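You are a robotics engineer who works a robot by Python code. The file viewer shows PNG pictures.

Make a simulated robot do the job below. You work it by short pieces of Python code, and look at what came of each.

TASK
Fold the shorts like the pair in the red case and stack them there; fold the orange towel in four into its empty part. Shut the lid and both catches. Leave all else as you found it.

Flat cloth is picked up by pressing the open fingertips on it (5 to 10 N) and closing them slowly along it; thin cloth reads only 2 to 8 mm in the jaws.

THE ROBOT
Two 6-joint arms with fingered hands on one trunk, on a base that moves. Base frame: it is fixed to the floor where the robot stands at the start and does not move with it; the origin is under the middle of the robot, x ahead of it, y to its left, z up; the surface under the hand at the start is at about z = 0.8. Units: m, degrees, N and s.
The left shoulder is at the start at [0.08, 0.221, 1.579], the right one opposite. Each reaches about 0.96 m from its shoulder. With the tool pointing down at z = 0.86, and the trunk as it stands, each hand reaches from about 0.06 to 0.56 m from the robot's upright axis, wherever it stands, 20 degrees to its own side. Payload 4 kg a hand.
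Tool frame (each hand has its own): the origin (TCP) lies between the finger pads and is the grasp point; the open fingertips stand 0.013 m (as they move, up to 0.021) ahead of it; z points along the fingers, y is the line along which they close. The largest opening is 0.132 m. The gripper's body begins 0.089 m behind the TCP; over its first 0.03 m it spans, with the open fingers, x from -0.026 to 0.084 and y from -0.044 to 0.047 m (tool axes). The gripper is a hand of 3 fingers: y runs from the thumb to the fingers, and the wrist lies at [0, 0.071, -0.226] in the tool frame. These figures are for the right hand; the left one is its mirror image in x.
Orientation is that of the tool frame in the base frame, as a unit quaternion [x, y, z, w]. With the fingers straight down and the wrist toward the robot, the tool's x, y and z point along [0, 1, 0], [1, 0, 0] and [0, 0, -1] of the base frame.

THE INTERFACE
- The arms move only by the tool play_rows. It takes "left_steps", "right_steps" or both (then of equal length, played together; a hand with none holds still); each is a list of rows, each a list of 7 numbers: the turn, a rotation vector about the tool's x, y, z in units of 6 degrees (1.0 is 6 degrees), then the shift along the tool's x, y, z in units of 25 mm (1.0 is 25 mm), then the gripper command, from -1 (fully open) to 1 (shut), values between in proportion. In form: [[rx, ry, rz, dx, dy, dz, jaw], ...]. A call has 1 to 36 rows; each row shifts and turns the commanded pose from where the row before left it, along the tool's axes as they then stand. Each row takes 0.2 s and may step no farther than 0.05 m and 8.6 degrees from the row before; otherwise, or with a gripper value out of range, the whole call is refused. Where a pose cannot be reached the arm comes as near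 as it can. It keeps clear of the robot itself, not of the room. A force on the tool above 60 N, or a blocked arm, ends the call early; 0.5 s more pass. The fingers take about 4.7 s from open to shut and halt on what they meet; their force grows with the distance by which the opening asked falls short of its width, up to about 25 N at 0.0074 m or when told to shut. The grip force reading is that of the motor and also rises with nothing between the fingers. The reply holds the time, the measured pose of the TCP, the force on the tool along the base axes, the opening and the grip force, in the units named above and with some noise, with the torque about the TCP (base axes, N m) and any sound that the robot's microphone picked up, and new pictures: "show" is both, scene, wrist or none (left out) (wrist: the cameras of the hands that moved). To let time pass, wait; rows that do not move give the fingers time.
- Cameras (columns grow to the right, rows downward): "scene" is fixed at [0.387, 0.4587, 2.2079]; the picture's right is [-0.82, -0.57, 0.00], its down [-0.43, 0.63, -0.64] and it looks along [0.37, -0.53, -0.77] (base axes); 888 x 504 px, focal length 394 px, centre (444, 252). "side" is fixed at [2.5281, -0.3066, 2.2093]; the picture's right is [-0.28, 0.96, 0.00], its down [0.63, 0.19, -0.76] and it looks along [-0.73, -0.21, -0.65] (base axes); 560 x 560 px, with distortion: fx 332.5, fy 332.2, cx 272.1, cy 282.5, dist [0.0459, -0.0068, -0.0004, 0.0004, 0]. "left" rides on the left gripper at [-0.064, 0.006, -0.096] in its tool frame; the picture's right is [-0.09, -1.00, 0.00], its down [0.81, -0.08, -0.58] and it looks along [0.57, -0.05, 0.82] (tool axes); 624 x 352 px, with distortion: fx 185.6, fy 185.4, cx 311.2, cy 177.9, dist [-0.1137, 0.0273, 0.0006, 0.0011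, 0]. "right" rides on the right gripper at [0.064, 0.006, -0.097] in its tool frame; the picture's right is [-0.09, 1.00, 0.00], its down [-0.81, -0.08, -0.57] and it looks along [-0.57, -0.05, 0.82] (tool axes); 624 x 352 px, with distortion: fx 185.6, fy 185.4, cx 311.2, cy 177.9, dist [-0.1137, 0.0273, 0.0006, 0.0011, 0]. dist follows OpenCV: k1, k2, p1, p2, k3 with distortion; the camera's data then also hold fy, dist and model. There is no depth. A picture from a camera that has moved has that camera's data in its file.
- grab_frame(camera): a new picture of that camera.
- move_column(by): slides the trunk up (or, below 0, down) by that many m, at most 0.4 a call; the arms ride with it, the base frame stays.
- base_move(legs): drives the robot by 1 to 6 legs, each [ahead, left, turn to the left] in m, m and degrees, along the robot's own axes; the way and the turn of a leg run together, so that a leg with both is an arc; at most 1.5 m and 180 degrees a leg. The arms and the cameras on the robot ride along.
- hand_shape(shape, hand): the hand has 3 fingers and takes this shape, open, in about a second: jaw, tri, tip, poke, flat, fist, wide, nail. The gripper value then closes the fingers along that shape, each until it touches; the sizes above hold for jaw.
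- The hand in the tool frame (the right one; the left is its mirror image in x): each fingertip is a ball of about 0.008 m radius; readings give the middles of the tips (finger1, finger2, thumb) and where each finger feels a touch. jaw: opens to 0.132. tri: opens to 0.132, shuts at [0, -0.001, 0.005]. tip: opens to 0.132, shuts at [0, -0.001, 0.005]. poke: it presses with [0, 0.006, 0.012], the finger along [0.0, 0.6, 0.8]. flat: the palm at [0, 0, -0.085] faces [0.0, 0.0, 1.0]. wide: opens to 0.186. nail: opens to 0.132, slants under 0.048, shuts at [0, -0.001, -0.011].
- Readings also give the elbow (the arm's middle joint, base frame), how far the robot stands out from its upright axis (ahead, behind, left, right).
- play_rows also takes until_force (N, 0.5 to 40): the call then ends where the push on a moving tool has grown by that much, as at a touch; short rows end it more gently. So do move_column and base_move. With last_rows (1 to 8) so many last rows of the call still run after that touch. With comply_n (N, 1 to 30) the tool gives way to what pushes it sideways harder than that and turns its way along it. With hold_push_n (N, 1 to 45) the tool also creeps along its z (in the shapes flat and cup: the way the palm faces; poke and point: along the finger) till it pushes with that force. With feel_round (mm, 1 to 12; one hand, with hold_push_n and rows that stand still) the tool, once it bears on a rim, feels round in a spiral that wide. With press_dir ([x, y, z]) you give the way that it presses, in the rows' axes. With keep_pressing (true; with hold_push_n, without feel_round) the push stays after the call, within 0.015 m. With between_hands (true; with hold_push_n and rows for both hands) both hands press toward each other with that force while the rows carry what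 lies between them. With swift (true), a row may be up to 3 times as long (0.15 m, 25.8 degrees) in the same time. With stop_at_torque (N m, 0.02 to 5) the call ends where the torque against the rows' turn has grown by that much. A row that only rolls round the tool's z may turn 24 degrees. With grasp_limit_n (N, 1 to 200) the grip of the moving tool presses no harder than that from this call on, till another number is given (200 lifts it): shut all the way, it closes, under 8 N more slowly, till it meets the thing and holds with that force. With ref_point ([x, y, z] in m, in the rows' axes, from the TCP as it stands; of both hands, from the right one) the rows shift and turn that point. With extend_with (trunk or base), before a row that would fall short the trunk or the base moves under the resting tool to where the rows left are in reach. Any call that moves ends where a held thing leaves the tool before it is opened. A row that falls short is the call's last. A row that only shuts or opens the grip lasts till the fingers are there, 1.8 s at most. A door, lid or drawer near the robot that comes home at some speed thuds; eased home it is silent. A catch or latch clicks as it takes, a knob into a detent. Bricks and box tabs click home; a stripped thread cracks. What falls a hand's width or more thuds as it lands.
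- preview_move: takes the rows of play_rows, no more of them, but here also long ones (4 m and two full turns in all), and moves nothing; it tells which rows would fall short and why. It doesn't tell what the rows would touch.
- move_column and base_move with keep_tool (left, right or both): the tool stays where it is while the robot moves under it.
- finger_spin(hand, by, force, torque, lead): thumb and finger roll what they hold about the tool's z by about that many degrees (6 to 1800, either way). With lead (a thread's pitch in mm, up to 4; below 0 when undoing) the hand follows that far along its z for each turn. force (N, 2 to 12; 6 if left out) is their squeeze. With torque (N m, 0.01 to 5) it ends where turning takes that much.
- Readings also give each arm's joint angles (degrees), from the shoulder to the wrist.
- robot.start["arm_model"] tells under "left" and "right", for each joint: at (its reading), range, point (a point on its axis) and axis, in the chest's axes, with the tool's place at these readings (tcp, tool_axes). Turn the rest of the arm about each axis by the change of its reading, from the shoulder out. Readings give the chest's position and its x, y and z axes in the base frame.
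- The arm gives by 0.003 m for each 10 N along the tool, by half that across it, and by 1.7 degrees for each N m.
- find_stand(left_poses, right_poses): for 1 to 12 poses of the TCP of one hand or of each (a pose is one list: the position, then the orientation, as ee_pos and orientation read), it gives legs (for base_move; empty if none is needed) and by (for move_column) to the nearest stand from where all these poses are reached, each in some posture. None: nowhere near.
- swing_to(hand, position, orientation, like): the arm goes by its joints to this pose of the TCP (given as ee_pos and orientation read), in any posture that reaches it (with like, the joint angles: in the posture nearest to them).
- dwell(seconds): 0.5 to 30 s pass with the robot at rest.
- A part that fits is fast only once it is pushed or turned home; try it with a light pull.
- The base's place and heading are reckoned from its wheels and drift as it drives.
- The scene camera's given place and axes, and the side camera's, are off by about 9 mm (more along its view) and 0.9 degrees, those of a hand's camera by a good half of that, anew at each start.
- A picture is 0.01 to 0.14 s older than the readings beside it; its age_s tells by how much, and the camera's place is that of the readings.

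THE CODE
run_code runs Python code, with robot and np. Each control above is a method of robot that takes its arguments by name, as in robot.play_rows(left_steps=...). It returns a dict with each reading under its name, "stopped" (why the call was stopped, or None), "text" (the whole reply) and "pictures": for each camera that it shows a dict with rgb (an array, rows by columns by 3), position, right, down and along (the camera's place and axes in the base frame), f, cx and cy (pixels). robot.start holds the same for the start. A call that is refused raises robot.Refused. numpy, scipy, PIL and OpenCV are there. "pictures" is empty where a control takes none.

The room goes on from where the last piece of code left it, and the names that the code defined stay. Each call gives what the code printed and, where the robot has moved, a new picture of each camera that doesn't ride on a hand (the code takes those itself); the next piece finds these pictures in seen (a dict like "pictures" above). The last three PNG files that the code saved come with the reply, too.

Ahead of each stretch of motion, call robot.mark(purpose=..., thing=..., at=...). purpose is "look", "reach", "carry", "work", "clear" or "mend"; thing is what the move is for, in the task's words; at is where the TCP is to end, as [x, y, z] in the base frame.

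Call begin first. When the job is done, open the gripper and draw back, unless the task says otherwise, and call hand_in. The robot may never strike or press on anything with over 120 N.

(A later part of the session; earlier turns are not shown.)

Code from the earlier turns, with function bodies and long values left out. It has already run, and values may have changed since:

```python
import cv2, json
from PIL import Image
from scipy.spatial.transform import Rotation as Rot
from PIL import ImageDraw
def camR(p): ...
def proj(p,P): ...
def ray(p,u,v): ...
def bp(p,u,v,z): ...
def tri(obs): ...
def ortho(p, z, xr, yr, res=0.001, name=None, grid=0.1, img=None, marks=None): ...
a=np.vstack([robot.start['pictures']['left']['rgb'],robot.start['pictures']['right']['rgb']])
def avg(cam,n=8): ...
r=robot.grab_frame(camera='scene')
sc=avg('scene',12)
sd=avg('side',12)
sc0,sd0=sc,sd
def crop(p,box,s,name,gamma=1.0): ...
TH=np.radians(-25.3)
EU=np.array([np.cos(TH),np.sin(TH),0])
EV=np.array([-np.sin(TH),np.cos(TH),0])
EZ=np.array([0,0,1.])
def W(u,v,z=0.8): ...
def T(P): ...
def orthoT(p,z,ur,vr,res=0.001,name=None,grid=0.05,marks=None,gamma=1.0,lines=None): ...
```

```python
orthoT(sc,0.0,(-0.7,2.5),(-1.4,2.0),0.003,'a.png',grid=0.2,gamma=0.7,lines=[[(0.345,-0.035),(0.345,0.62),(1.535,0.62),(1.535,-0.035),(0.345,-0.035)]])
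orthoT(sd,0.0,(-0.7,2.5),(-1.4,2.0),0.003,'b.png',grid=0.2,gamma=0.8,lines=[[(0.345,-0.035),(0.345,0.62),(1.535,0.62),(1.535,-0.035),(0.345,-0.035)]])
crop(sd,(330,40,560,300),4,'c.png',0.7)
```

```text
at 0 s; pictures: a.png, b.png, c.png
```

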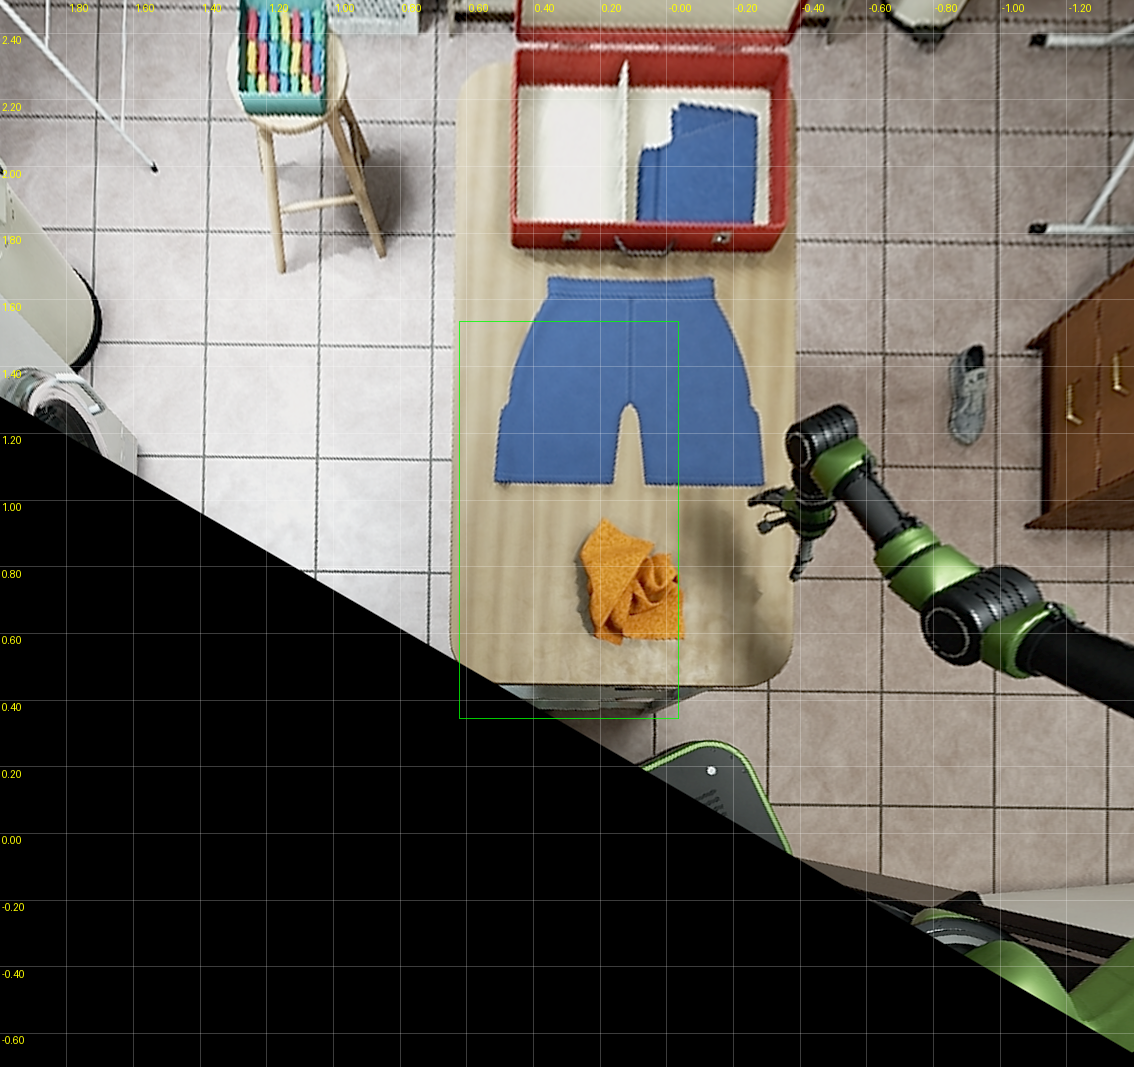

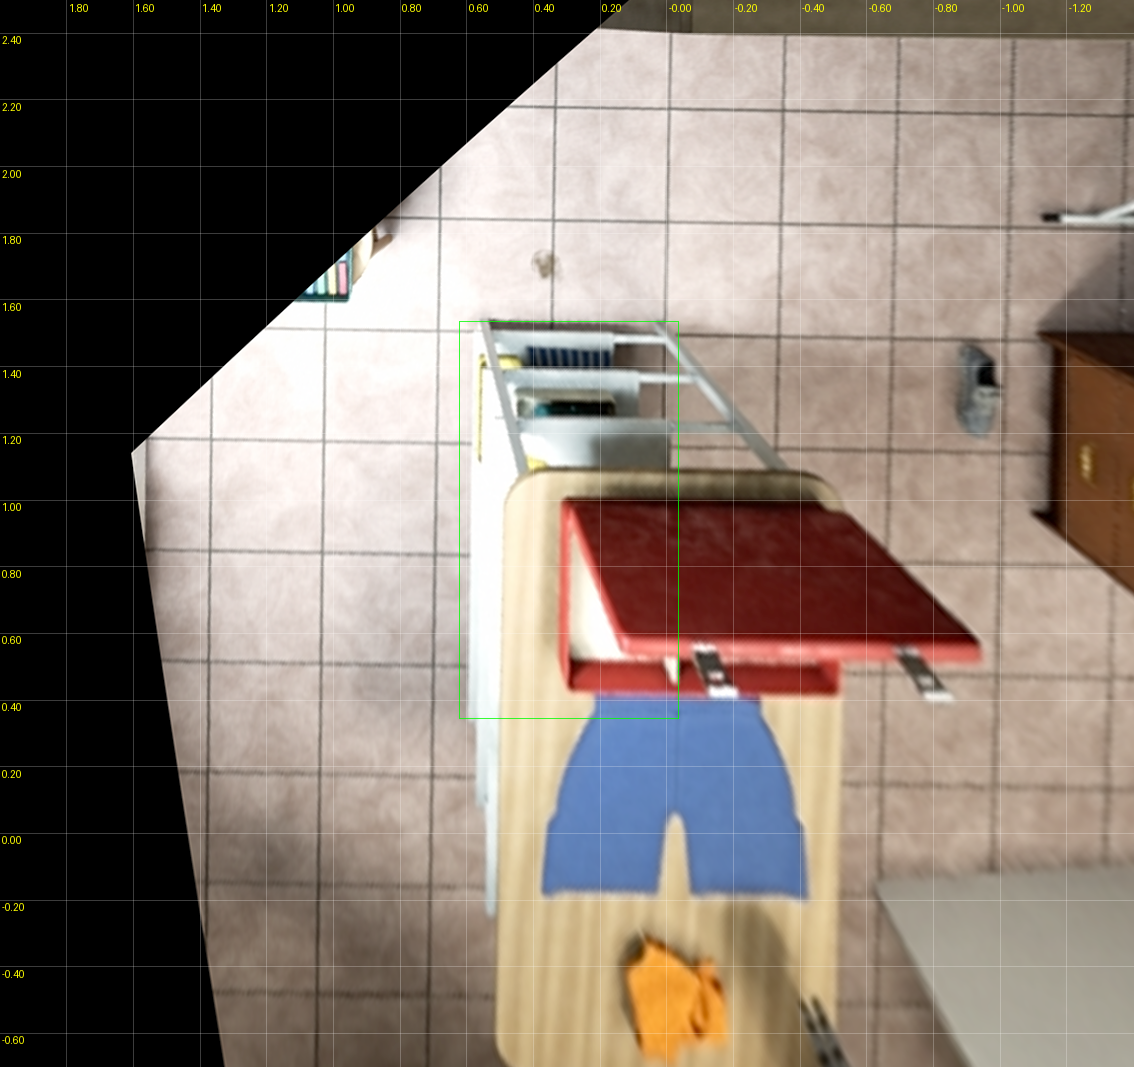

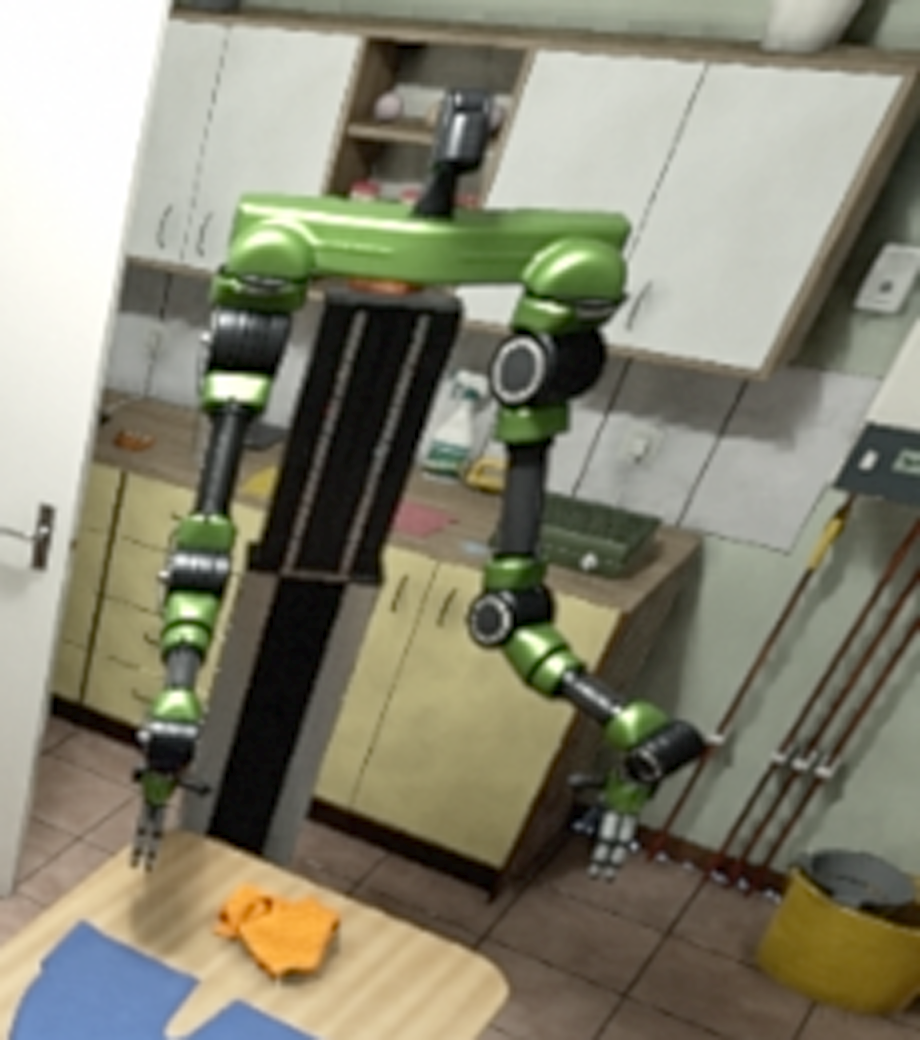

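```python
from scipy.optimize import least_squares
AM=robot.start['arm_model']
def _rot(a,ang):
    a=np.asarray(a,float); n=np.linalg.norm(a)
    if n<1e-6: return np.eye(3)
    a=a/n; K=np.array([[0,-a[2],a[1]],[a[2],0,-a[0]],[-a[1],a[0],0]])
    return np.eye(3)+np.sin(ang)*K+(1-np.cos(ang))*K@K
def fk(h,q,pts=False):
    m=AM[h]; R=np.eye(3); t=np.zeros(3); P=[]
    for i in range(7):
        p=np.array(m['point'][i]); P.append(R@p+t)
        Ri=_rot(m['axis'][i],np.radians(q[i]-m['at'][i]))
        t=t+R@(p-Ri@p); R=R@Ri
    pos=R@np.array(m['tcp'])+t; Rt=R@np.array(m['tool_axes']).T
    return (pos,Rt,P) if pts else (pos,Rt)
IDX=[0,1,3,4,5,6]
def ik(h,pos,Rt,q0=None):
    m=AM[h]; rg=np.array(m['range'])[IDX]
    q0=np.array(m['at'] if q0 is None else q0,float)
    def f(x):
        q=np.zeros(7); q[IDX]=x; p,R=fk(h,q)
        return np.r_[(p-pos),0.2*Rot.from_matrix(R@Rt.T).as_rotvec()]
    s=least_squares(f,np.clip(q0[IDX],rg[:,0]+.01,rg[:,1]-.01),bounds=(rg[:,0],rg[:,1]),x_scale=50,max_nfev=60)
    q=np.zeros(7); q[IDX]=s.x
    return q,np.linalg.norm(s.fun)
for h in ('left','right'):
    p,R,P=fk(h,AM[h]['at'],True); print(h,p,[round(np.linalg.norm(P[i]-P[j]),3) for i,j in((1,3),(3,5))], R.T@(P[5]-p), R.T@np.array(AM[h]['axis'][6]))
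print(fk('right',[0,0,0,2,0,0,0],True))
def Rtool(yaw,lean=0,leandir=0):
    # yaw: direction of tool y (thumb->fingers) in degrees; lean: tips swing toward leandir
    y=np.array([np.cos(np.radians(yaw)),np.sin(np.radians(yaw)),0]); z=np.array([0,0,-1.]); x=np.cross(y,z)
    R=np.stack([x,y,z],1)
    d=np.array([np.cos(np.radians(leandir)),np.sin(np.radians(leandir)),0])
    return _rot(np.cross(z,d),np.radians(lean))@R
print(Rtool(0))
import time
t0=time.time()
for cz in (1.45,1.3,1.2):
  for yaw in (0,45,90,135,165,-45,-90,-135):
    out=[]
    for lean in (0,20,35):
        q=None; ok=[]
        q=np.array([0,40,0,40,0,-90,0.]); 
        for x in np.arange(0.35,1.05,0.025):
            best=None
            for q0 in (q,[0,50,0,40,0,-60,yaw],[0,50,0,40,0,-60,-yaw]):
                qq,e=ik('right',np.array([x,-0.2,0.81-cz]),Rtool(yaw,lean,0),q0)
                if e<1e-3: best=qq;break
            if best is not None: q=best; ok.append(x)
        out.append((round(min(ok),3),round(max(ok),3)) if ok else None)
    print(cz,yaw,out)
print(time.time()-t0)
```

```text
left [ 0.3522  0.5042 -0.6572] [np.float64(0.377), np.float64(0.344)] [ 4.8380000e-05  7.0690300e-02 -2.2555535e-01] [ 2.3260000e-05  6.4278911e-01 -7.6605961e-01]
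right [ 0.545  -0.2119 -0.6574] [np.float64(0.377), np.float64(0.344)] [ 3.7800000e-06  7.0741970e-02 -2.2563262e-01] [-5.2810000e-05 -6.4274241e-01  7.6606558e-01]
(array([ 0.18880248, -0.22132044, -0.93269055]), array([[-1.62049163e-04,  7.41456589e-01,  6.71006575e-01],
       [ 1.00000220e+00, -3.11134581e-04,  5.91380557e-04],
       [ 6.50617570e-04,  6.71005066e-01, -7.41458310e-01]]), [array([ 0.0757, -0.222 ,  0.1038]), array([ 7.60004640e-02, -2.21900705e-01,  2.00000666e-04]), array([ 0.07630709, -0.22184514, -0.11235324]), array([ 0.1149118 , -0.22159884, -0.37470596]), array([ 0.08114894, -0.22162108, -0.4855106 ]), array([ 0.08985343, -0.22147213, -0.71792729]), array([ 0.09249567, -0.22134928, -0.78795224])])
[[ 0.  1.  0.]
 [ 1.  0.  0.]
 [ 0.  0. -1.]]
1.45 0 [(np.float64(0.575), np.float64(0.575)), (np.float64(0.35), np.float64(0.675)), (np.float64(0.35), np.float64(0.725))]
1.45 45 [(np.float64(0.525), np.float64(0.6)), (np.float64(0.35), np.float64(0.675)), (np.float64(0.35), np.float64(0.725))]
1.45 90 [(np.float64(0.35), np.float64(0.65)), (np.float64(0.35), np.float64(0.725)), (np.float64(0.35), np.float64(0.75))]
1.45 135 [(np.float64(0.35), np.float64(0.7)), (np.float64(0.35), np.float64(0.75)), (np.float64(0.35), np.float64(0.775))]
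1.45 165 [(np.float64(0.35), np.float64(0.725)), (np.float64(0.35), np.float64(0.775)), (np.float64(0.35), np.float64(0.775))]
1.45 -45 [(np.float64(0.5), np.float64(0.6)), (np.float64(0.35), np.float64(0.675)), (np.float64(0.35), np.float64(0.725))]
1.45 -90 [(np.float64(0.35), np.float64(0.65)), (np.float64(0.35), np.float64(0.725)), (np.float64(0.35), np.float64(0.75))]
1.45 -135 [(np.float64(0.35), np.float64(0.7)), (np.float64(0.35), np.float64(0.75)), (np.float64(0.35), np.float64(0.775))]
1.3 0 [(np.float64(0.675), np.float64(0.675)), (np.float64(0.725), np.float64(0.75)), (np.float64(0.65), np.float64(0.8))]
1.3 45 [None, (np.float64(0.675), np.float64(0.775)), (np.float64(0.35), np.float64(0.825))]
1.3 90 [(np.float64(0.5), np.float64(0.725)), (np.float64(0.35), np.float64(0.8)), (np.float64(0.35), np.float64(0.85))]
1.3 135 [(np.float64(0.35), np.float64(0.775)), (np.float64(0.35), np.float64(0.85)), (np.float64(0.35), np.float64(0.875))]
1.3 165 [(np.float64(0.35), np.float64(0.8)), (np.float64(0.35), np.float64(0.85)), (np.float64(0.35), np.float64(0.875))]
1.3 -45 [None, (np.float64(0.65), np.float64(0.775)), (np.float64(0.35), np.float64(0.825))]
1.3 -90 [(np.float64(0.35), np.float64(0.725)), (np.float64(0.35), np.float64(0.8)), (np.float64(0.35), np.float64(0.85))]
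1.3 -135 [(np.float64(0.35), np.float64(0.775)), (np.float64(0.35), np.float64(0.85)), (np.float64(0.35), np.float64(0.875))]
1.2 0 [None, None, (np.float64(0.775), np.float64(0.85))]
1.2 45 [(np.float64(0.725), np.float64(0.725)), (np.float64(0.775), np.float64(0.8)), (np.float64(0.7), np.float64(0.85))]
1.2 90 [(np.float64(0.65), np.float64(0.75)), (np.float64(0.475), np.float64(0.825)), (np.float64(0.375), np.float64(0.875))]
1.2 135 [(np.float64(0.35), np.float64(0.825)), (np.float64(0.4), np.float64(0.875)), (np.float64(0.4), np.float64(0.925))]
1.2 165 [(np.float64(0.375), np.float64(0.825)), (np.float64(0.425), np.float64(0.9)), (np.float64(0.4), np.float64(0.925))]
1.2 -45 [(np.float64(0.725), np.float64(0.725)), (np.float64(0.75), np.float64(0.8)), (np.float64(0.675), np.float64(0.85))]
1.2 -90 [(np.float64(0.625), np.float64(0.775)), (np.float64(0.375), np.float64(0.85)), (np.float64(0.4), np.float64(0.875))]
1.2 -135 [(np.float64(0.35), np.float64(0.825)), (np.float64(0.4), np.float64(0.875)), (np.float64(0.4), np.float64(0.925))]
86.71078729629517
at 0 s; pictures: none, as the robot has not moved
```

```python
L0=avg('left',4); R0=avg('right',4)
for h in (0.15,0.2,0.25,0.3,0.35):
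    print(h,[bp(sc,u,v,h)[:2].round(3) for u,v in ((527,503),(545,470),(553,462),(578,461),(600,477),(632,503))])
crop(sc,(380,380,888,504),2,'a.png',0.5)
a=np.vstack([L0['rgb'][:120],R0['rgb'][:120]]); crop(a,(0,0,624,240),2,'b.png',0.5)
crop(sd,(250,330,450,480),6,'c.png',0.8)
```

```text
0.15 [array([0.237, 0.026]), array([ 0.228, -0.14 ]), array([ 0.212, -0.192]), array([ 0.116, -0.263]), array([ 0.007, -0.258]), array([-0.147, -0.24 ])]
0.2 [array([0.241, 0.036]), array([ 0.232, -0.125]), array([ 0.216, -0.176]), array([ 0.123, -0.246]), array([ 0.016, -0.24 ]), array([-0.134, -0.223])]
0.25 [array([0.245, 0.047]), array([ 0.236, -0.111]), array([ 0.22, -0.16]), array([ 0.129, -0.228]), array([ 0.025, -0.223]), array([-0.121, -0.206])]
0.3 [array([0.248, 0.057]), array([ 0.24 , -0.096]), array([ 0.224, -0.145]), array([ 0.136, -0.21 ]), array([ 0.035, -0.205]), array([-0.108, -0.189])]
0.35 [array([0.252, 0.068]), array([ 0.244, -0.082]), array([ 0.229, -0.129]), array([ 0.143, -0.193]), array([ 0.044, -0.188]), array([-0.095, -0.172])]
at 0 s; pictures: a.png, b.png, c.png
```

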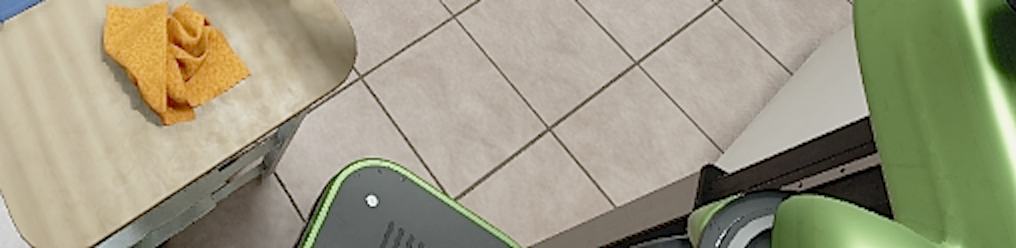

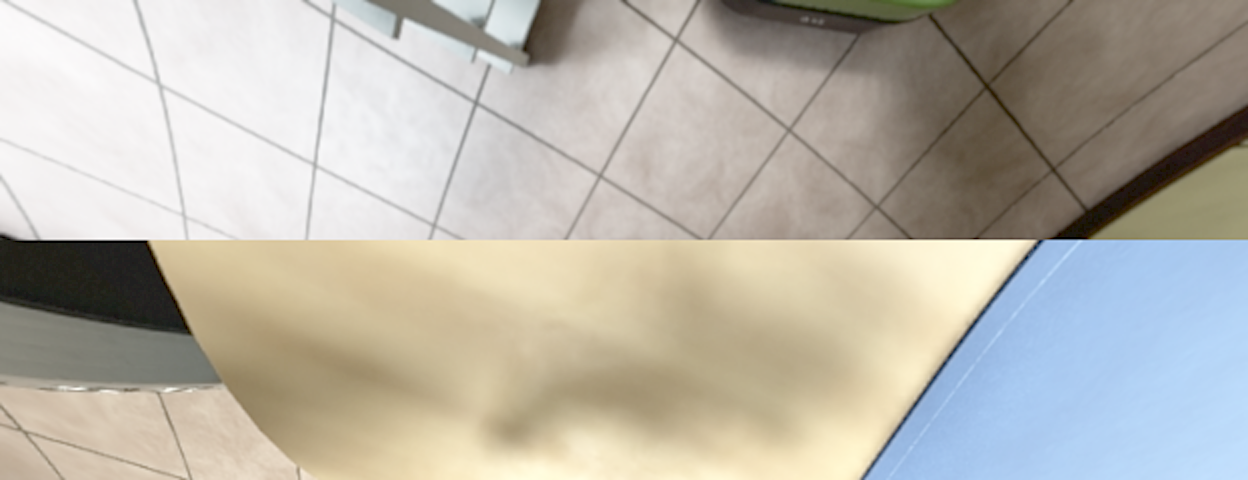

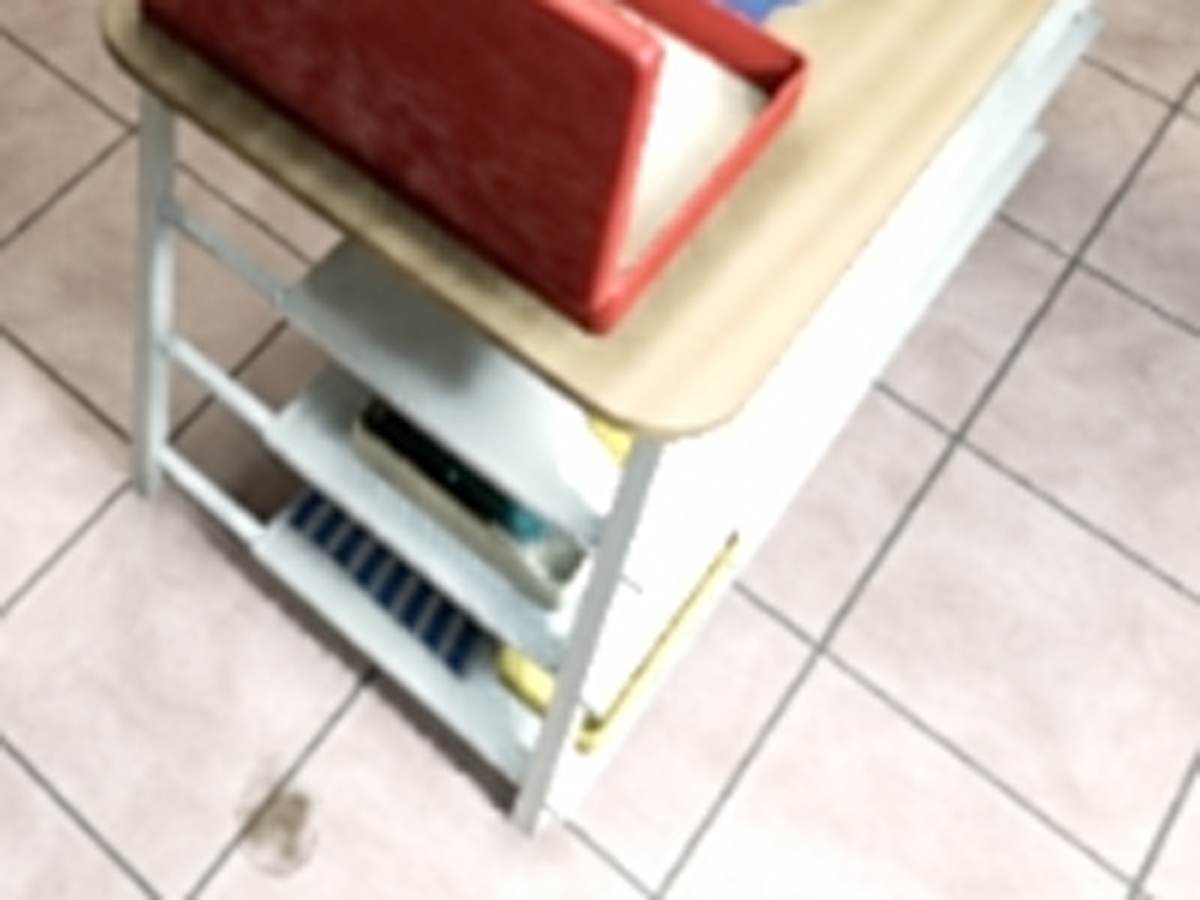

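```python
def _sub1(w,p,q):
    p=p-w*(w@p); q=q-w*(w@q); return np.arctan2(w@np.cross(p,q),p@q)
def _wrap(a): return (a+180)%360-180
_Z={}
for h in ('left','right'):
    m=AM[h]; R=np.eye(3); t=np.zeros(3); P=[];A=[]
    for i in range(7):
        p=np.array(m['point'][i]); a=np.array(m['axis'][i]); n=np.linalg.norm(a); a=a/n if n>0 else a
        P.append(R@p+t); A.append(R@a)
        Ri=_rot(a,np.radians(-m['at'][i])); t=t+R@(p-Ri@p); R=R@Ri
    p0,R0_=fk(h,np.zeros(7)); _Z[h]=(P,A,p0,R0_)
def ika(h,pos,Rt):
    "all solutions (chest frame), with margin to limits"
    P,A,p0,Rz=_Z[h]; wl=Rz.T@(P[5]-p0); w=pos+Rt@wl
    rg=np.array(AM[h]['range']); S=P[1]; d=w-S
    a=P[3]-S; b=P[5]-P[3]; la,lb=np.linalg.norm(a),np.linalg.norm(b); D=np.linalg.norm(d)
    c=(D*D-la*la-lb*lb)/(2*la*lb)
    if abs(c)>1: return []
    q4=np.arccos(c)-_sub1(A[3],a,b)
    sols=[]
    for flip in (1,-1):
        q1=_sub1(A[0],np.array([1.,0,0]),d*np.array([flip,flip,1]))
        R1=_rot(A[0],q1); q2=_sub1(A[1],a+_rot(A[3],q4)@b,R1.T@d)
        R3=R1@_rot(A[1],q2)@_rot(A[3],q4); M=R3.T@Rt@Rz.T
        w1,w2,w3=A[4],A[5],A[6]; u=w3; v=M@w3; k=w1@w2
        al=(k*(w2@u)-w1@v)/(k*k-1); be=(k*(w1@v)-w2@u)/(k*k-1); cr=np.cross(w1,w2)
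        g2=(1-al*al-be*be-2*al*be*k)/(cr@cr)
        g2=max(g2,0)
        for s in (1,-1):
            z=al*w1+be*w2+s*np.sqrt(g2)*cr
            q6=_sub1(w2,u,z); q5=_sub1(w1,z,v)
            M7=(_rot(w1,q5)@_rot(w2,q6)).T@M; q7=_sub1(w3,w2,M7@w2)
            q=_wrap(np.degrees([q1,q2,0,q4,q5,q6,q7]))
            mg=np.minimum(q-rg[:,0],rg[:,1]-q)[IDX]
            sols.append((q,mg.min()))
    return sols
for h in ('left','right'):
    p,R=fk(h,AM[h]['at']); print([ (q.round(1),round(m,1)) for q,m in ika(h,p,R)][:2])
# column corner, case corners
print('column',tri([(sd,392,182),(sc,731,464)]))
def cs(x,y): return (280+x/6-0.42,130+y/6-0.42)
def sdp(x,y): return (240+x/4-0.375,230+y/4-0.375)
pairs={'rim front left':(cs(337,965),sdp(577,440)),'rim front right':(cs(962,692),sdp(272,263)),'lid top left':(cs(52,292),sdp(480,425)),'lid top right':(cs(725,88),sdp(112,208)),'catchL top':(cs(186,165),sdp(393,326)),'catchR top':(cs(577,45),sdp(181,204)),
 'hemL':((373,394.5),sdp(738,303)),'hemR':((492.5,331),sdp(442,160)),'crotch':((418.3,329.5),sdp(533,281))}
for k,(a,b) in pairs.items():
    X,e=tri([(sc,*a),(sd,*b)]); print(k,T(X).round(3),np.round(e,3))
orthoT(R0,0.8,(0.3,1.3),(-0.15,0.35),0.001,'a.png')
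```

```text
[(array([  39.5,   11.3,    0. ,   72.9,  -26.6, -114.5,  -44. ]), np.float64(0.5)), (array([ 39.5,  11.3,   0. ,  72.9, 153.4, 114.5, 136. ]), np.float64(0.5))]
[(array([  -1. ,   29.5,    0. ,   45.4,    0.8, -114.9,    1. ]), np.float64(0.1)), (array([  -1. ,   29.5,    0. ,   45.4, -179.2,  114.9, -179. ]), np.float64(-15.2))]
column (array([-0.06868204, -0.1257711 ,  1.11894383]), [0.006706223661456912, 0.006706223661456802])
rim front left [1.192 0.496 0.845] [0.006 0.006]
rim front right [ 1.19  -0.002  0.848] [0.004 0.004]
lid top left [1.546 0.493 1.188] [0.004 0.004]
lid top right [ 1.54  -0.003  1.181] [0.004 0.004]
catchL top [1.546 0.384 1.251] [0.005 0.005]
catchR top [1.544 0.104 1.251] [0.004 0.004]
hemL [0.735 0.535 0.784] [0.006 0.006]
hemR [0.731 0.017 0.783] [0.002 0.002]
crotch [0.89  0.275 0.778] [0. 0.]
at 0 s; pictures: a.png
```

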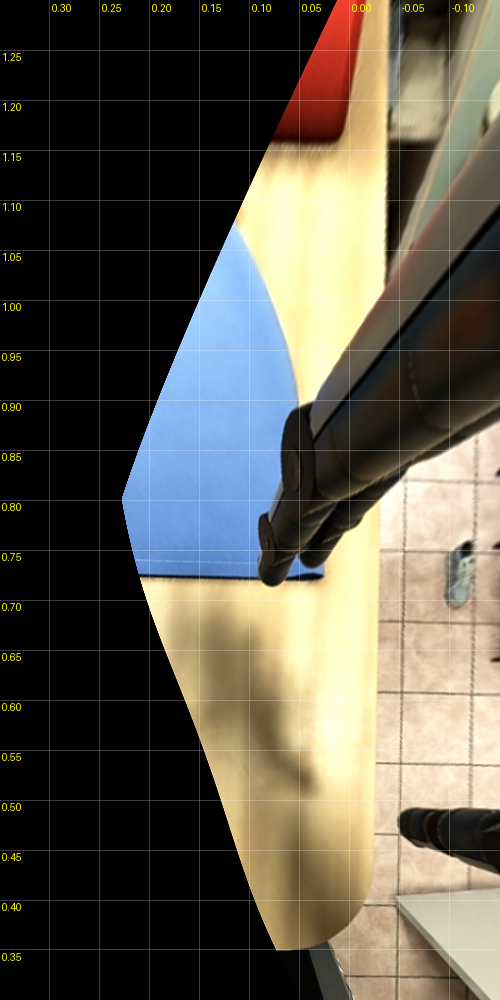

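```python
def reachable(h,p,R,cz,flipneg=True):
    s=[(q,m) for q,m in ika(h,np.array([p[0]-0.004,p[1],p[2]-cz]),R) if abs(q[0])<107]
    if not s: return None
    return max(s,key=lambda a:(a[0][5]<0,a[1])) if flipneg else max(s,key=lambda a:a[1])
for cz in (1.5,1.42,1.35,1.28):
    print('cz',cz)
    for yaw in (90,-90,135,-135,160,-160):
        for lean in (0,25):
            line=''
            for x in np.arange(0.1,0.86,0.025):
                o=[]
                for z in (0.81,0.95):
                    r=reachable('right',(x,-0.2,z),Rtool(yaw,lean,0),cz)
                    o.append(r is not None and r[1]>1)
                line+= '#' if all(o) else ('_' if o[0] else ('^' if o[1] else '.'))
            print('%5d %3d'%(yaw,lean),line)
print(' '*10+''.join('%-4d'%(x*10) for x in np.arange(0.1,0.86,0.1)))
```

```text
cz 1.5
   90   0 _________############^^^^......
   90  25 _____####################^^^^..
  -90   0 __####################^^^......
  -90  25 ____#####################^^^^..
  135   0 __######################^^^....
  135  25 ..___#####################^^^^.
 -135   0 .#######################^^^....
 -135  25 ___._#####################^^^^.
  160   0 __######################^^^^...
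  160  25 .____#####################^^^^^
 -160   0 __######################^^^^...
 -160  25 _____^####################^^^^^
cz 1.42
   90   0 ...________________#####^^^....
   90  25 ....___####################^^^.
  -90   0 _________________#######^^^....
  -90  25 ...____####################^^^.
  135   0 .______###################^^^..
  135  25 ....._######################^^^
 -135   0 .______###################^^^..
 -135  25 ...._########################^^
  160   0 ..______###################^^..
  160  25 ...__########################^^
 -160   0 ._______###################^^..
 -160  25 ...___#######################^^
cz 1.35
   90   0 ...........____________##^^....
   90  25 ......_____##################^^
  -90   0 ..____________________####^^...
  -90  25 ....________#################^^
  135   0 ..________#################^^^.
  135  25 ....._______##################^
 -135   0 .._________#################^^.
 -135  25 .....________#################^
  160   0 .._________#################^^.
  160  25 .....________##################
 -160   0 .._________#################^^.
 -160  25 .....________##################
cz 1.28
   90   0 ...................______##^...
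   90  25 .......____________###########^
  -90   0 ................._______###^...
  -90  25 ......._________##############^
  135   0 ......._________#############^.
  135  25 ......_________################
 -135   0 ......._______###############^.
 -135  25 .....__________################
  160   0 ........_____################^^
  160  25 .....__________################
 -160   0 ........_____################^^
 -160  25 ......_________################
          1   2   3   4   5   6   7   8
at 0 s; pictures: none, as the robot has not moved
```

```python
def campert(p,x):
    q=dict(p); R=camR(p); U,_,Vt=np.linalg.svd(R); R=U@Vt
    R=R@Rot.from_rotvec(x[:3]).as_matrix().T
    q['right'],q['down'],q['along']=R; q['position']=np.asarray(p['position'])+x[3:6]; return q
# fit side camera to scene camera by table-plane points and floor tile crossings
def bluemask(p):
    a=p['rgb'].astype(float); return (a[...,2]-a[...,0])
pl=[((373,394.5),sdp(738,303)),((492.5,331),sdp(442,160)),((418.3,329.5),sdp(533,281))]
tp=[(W(0.727,0.54),W(0.757,0.531)),(W(0.723,0.024),W(0.748,0.019)),(W(0.881,0.281),W(0.915,0.274)),(W(0.726,0.312),W(0.761,0.308)),(W(0.724,0.251),W(0.758,0.246)),(W(0.43,0.178),W(0.468,0.176)),(W(1.08,0.121),W(1.105,0.112)),(W(1.082,0.437),W(1.11,0.428))]
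fl=[(W(1.17,-0.9,0),W(1.195,-0.93,0)),(W(1.815,-1.09,0),W(1.85,-1.12,0)),(W(0.925,-1.075,0),W(0.96,-1.09,0)),(W(1.125,1.045,0),W(1.175,1.03,0)),(W(1.47,1.04,0),W(1.512,1.025,0)),(W(2.11,-0.65,0),W(2.16,-0.69,0))]
def f(x):
    q=campert(sd0,x); r=[]
    for a,b in tp+fl: r+=list((proj(q,a)-proj(sd0,b))[0])
    return np.r_[r,x[3:]/0.01,x[:3]/0.016]
s=least_squares(f,np.zeros(6)); XSD=s.x; print(np.degrees(s.x[:3]),s.x[3:],np.abs(s.fun).max())
sdc=campert(sd0,XSD)
for k,(a,b) in pairs.items():
    X,e=tri([(sc,*a),(sdc,*b)]); print(k,T(X).round(3),np.round(e,3))
def c6(x,y): return (250+x/6-.42,330+y/6-.42)
fr=T(bp(sdc,*c6(150,495),0)); flf=T(bp(sdc,*c6(530,830),0)); print('feet',fr,flf)
def hitU(p,px,u):
    d=ray(p,*px); o=p['position']; return T(o+d*(u-o@EU)/(d@EU))
for px in ((283,300),(268,437),(255,543)): print('shelf',hitU(sdc,c6(*px),fr[0]).round(3))
print('door',T(bp(sdc,328,264,0)),'near leg',T(bp(sc,515,469,0)))
```

```text
[0.84094262 0.60251436 0.0555093 ] [-0.00898277  0.00025699 -0.01770993] 2.1139418836038715
rim front left [1.178 0.502 0.861] [0.001 0.001]
rim front right [1.177 0.01  0.862] [0.001 0.001]
lid top left [1.534 0.498 1.195] [0. 0.]
lid top right [1.528 0.006 1.186] [0.002 0.002]
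catchL top [1.535 0.389 1.257] [0.001 0.001]
catchR top [1.533 0.112 1.255] [0.001 0.001]
hemL [0.725 0.54  0.807] [0.001 0.001]
hemR [0.722 0.029 0.803] [0.002 0.002]
crotch [0.878 0.284 0.798] [0.005 0.005]
feet [1.49222675 0.05358201 0.        ] [1.49773265 0.57409386 0.        ]
shelf [1.492 0.205 0.548]
shelf [1.492 0.205 0.305]
shelf [1.492 0.204 0.086]
door [-0.17478554 -0.64324461  0.        ] near leg [ 3.52968380e-01  5.38294081e-02 -4.44089210e-16]
at 0 s; pictures: none, as the robot has not moved
```

```python
def leg(a,b):
    # poses (u,v,heading deg) -> body twist
    th=np.radians(b[2]-a[2]); c,s=np.cos(np.radians(a[2])),np.sin(np.radians(a[2]))
    d=np.array([[c,s],[-s,c]])@(np.array(b[:2])-np.array(a[:2]))
    V=np.eye(2) if abs(th)<1e-6 else np.array([[np.sin(th),-(1-np.cos(th))],[1-np.cos(th),np.sin(th)]])/th
    x=np.linalg.solve(V,d); return [float(x[0]),float(x[1]),float(np.degrees(th))]
def roll(a,l,n=30):
    out=[]; p=np.array(a,float)
    for i in range(n):
        h=np.radians(p[2]+l[2]/n/2); p=p+np.array([(np.cos(h)*l[0]-np.sin(h)*l[1])/n,(np.sin(h)*l[0]+np.cos(h)*l[1])/n,l[2]/n]); out.append(p)
    return out
def clr(p,o,fr=0.26,bk=0.29,hw=0.29):
    h=np.radians(p[2]); d=np.array(o)-p[:2]; x=np.cos(h)*d[0]+np.sin(h)*d[1]; y=-np.sin(h)*d[0]+np.cos(h)*d[1]
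    return np.hypot(max(x-fr,-bk-x,0),max(abs(y)-hw,0))
way=[(0.002,-0.004,25.0),(0.11,-0.28,48),(0.52,-0.42,78),(0.93,-0.135,90)]
legs=[leg(way[i],way[i+1]) for i in range(3)]; print(np.round(legs,3))
for i,l in enumerate(legs):
    ps=roll(way[i],l)
    print(i,ps[-1].round(3),{k:round(min(clr(p,o) for p in ps),3) for k,o in dict(door=(-0.175,-0.64),door2=(-0.15,-0.8),leg=(0.37,0.04),leg2=(0.39,0.04),rail=(0.37,0.2),chest=(0.92,-1.08),shoe=(1.17,-0.85)).items()})
```

```text
[[-0.078 -0.288 23.   ]
 [ 0.062 -0.434 30.   ]
 [ 0.327 -0.379 12.   ]]
0 [ 0.11 -0.28 48.  ] {'door': np.float64(0.168), 'door2': np.float64(0.267), 'leg': np.float64(0.093), 'leg2': np.float64(0.111), 'rail': np.float64(0.163), 'chest': np.float64(0.847), 'shoe': np.float64(0.88)}
1 [ 0.52 -0.42 78.  ] {'door': np.float64(0.164), 'door2': np.float64(0.275), 'leg': np.float64(0.14), 'leg2': np.float64(0.15), 'rail': np.float64(0.271), 'chest': np.float64(0.362), 'shoe': np.float64(0.435)}
2 [ 0.93  -0.135 90.   ] {'door': np.float64(0.367), 'door2': np.float64(0.379), 'leg': np.float64(0.088), 'leg2': np.float64(0.077), 'rail': np.float64(0.222), 'chest': np.float64(0.363), 'shoe': np.float64(0.302)}
at 0 s; pictures: none, as the robot has not moved
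```

```python
robot.mark(purpose='reach',thing='the shorts',at=[float(a) for a in W(1.14,0.41,0.92)])
last=robot.base_move(legs=legs); print(last['text'])
```

```text
time: 6.7
left_ee_pos: [0.4548, 0.0467, 0.9198]
left_orientation: [0.195, 0.981, -0.002, -0.001]
left_force: [0.2, -0.2, -0.6]
left_ft_torque: [0.01, 0.03, 0.0]
left_opening: 0.1319
left_gripper_force: 0.2
left_shape: jaw
left_fingertips: [[-0.0116, 0.074, 0.0057], [0.0115, 0.0746, 0.0043], [0.0004, -0.0748, 0.0045]]
left_joint angles: [39.6, 11.2, 0.0, 73.1, -26.7, -114.6, -44.1]
left_elbow: [0.577, -0.213, 1.218]
right_ee_pos: [1.1899, -0.0502, 0.9174]
right_orientation: [0.196, 0.981, -0.002, -0.002]
right_force: [-0.1, -0.5, 0.0]
right_ft_torque: [0.08, -0.04, 0.0]
right_opening: 0.1319
right_gripper_force: 0.1
right_shape: jaw
right_fingertips: [[0.012, 0.0742, 0.0051], [-0.012, 0.074, 0.0049], [-0.0004, -0.0754, 0.005]]
right_joint angles: [-1.0, 29.2, 0.0, 46.0, 0.8, -115.3, 1.1]
right_elbow: [1.096, -0.287, 1.27]
trunk travel left (down, up): [-0.831, 0.009]
robot x, y, heading: [0.783, -0.4755, 67.4]
stands out: [0.68, 0.29, 0.56, 0.3]
chest position: [0.7877, -0.4712, 1.5786]
chest axes: [[0.3839, 0.9234, -0.0048], [-0.9234, 0.3839, 0.002], [0.0037, 0.0037, 1.0]]
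at 7 s; pictures: scene, side
```

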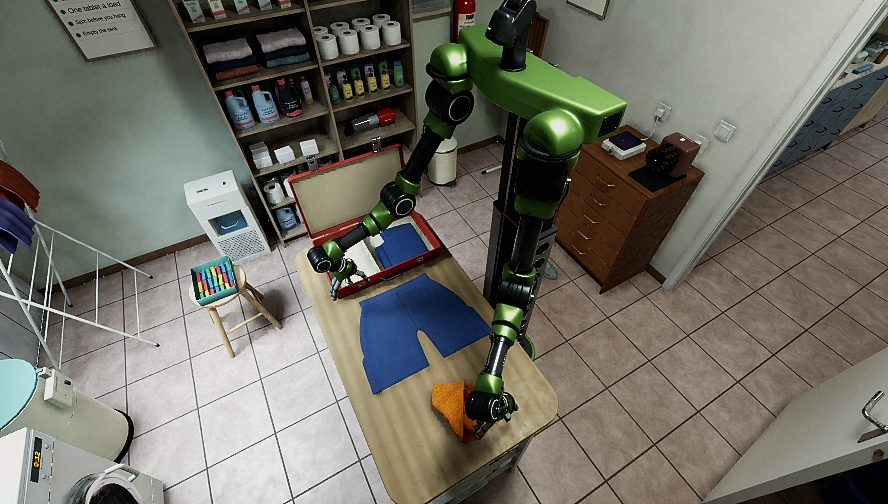

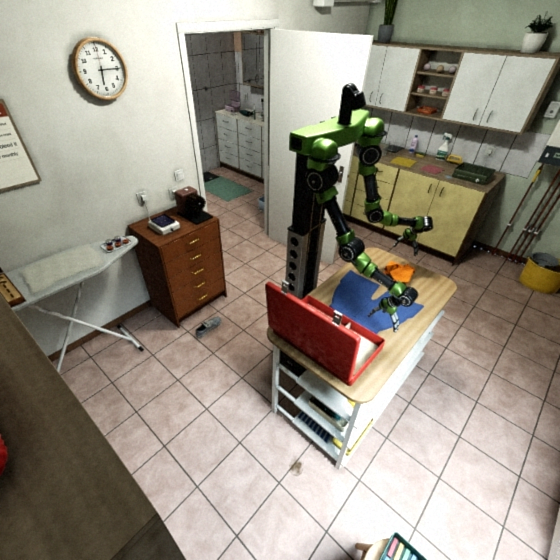

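```python
print(T([0.783,-0.4755,0]),67.4+25.3, T(last['right_ee_pos']),T(last['left_ee_pos']))
L1=avg('left',4);R1=avg('right',4); sc1=avg('scene',6); sd1=campert(avg('side',6),XSD)
a=np.vstack([L1['rgb'],R1['rgb']]); crop(a,(0,0,624,704),2,'a.png',0.8)
def pose(r,h): return np.array(r[h+'_ee_pos'],float),Rot.from_quat(r[h+'_orientation']).as_matrix()
def tips(r,h):
    p,R=pose(r,h); return [p+R@np.array(t) for t in r[h+'_fingertips']]
def overlay(p,pts,box,s,name=None,gamma=0.7):
    a=crop(p,box,s,'tmp.jpg',gamma); im=Image.fromarray(a); d=ImageDraw.Draw(im)
    for u,v in proj(p,pts):
        x=(u+0.5-box[0])*s;y=(v+0.5-box[1])*s; d.ellipse([x-4,y-4,x+4,y+4],outline=(255,0,255))
    if name: im.save(name)
    return np.asarray(im)
pts=tips(last,'left')+tips(last,'right')
overlay(sc1,pts,(290,230,540,460),5,'b.png')
overlay(sd1,pts,(330,200,460,350),7,'c.png')
```

```text
[ 0.9111053  -0.09527005  0.        ] 92.7 [1.09722119 0.46312818 0.9174    ] [0.39121913 0.23658301 0.9198    ]
at 7 s; pictures: a.png, b.png, c.png
```

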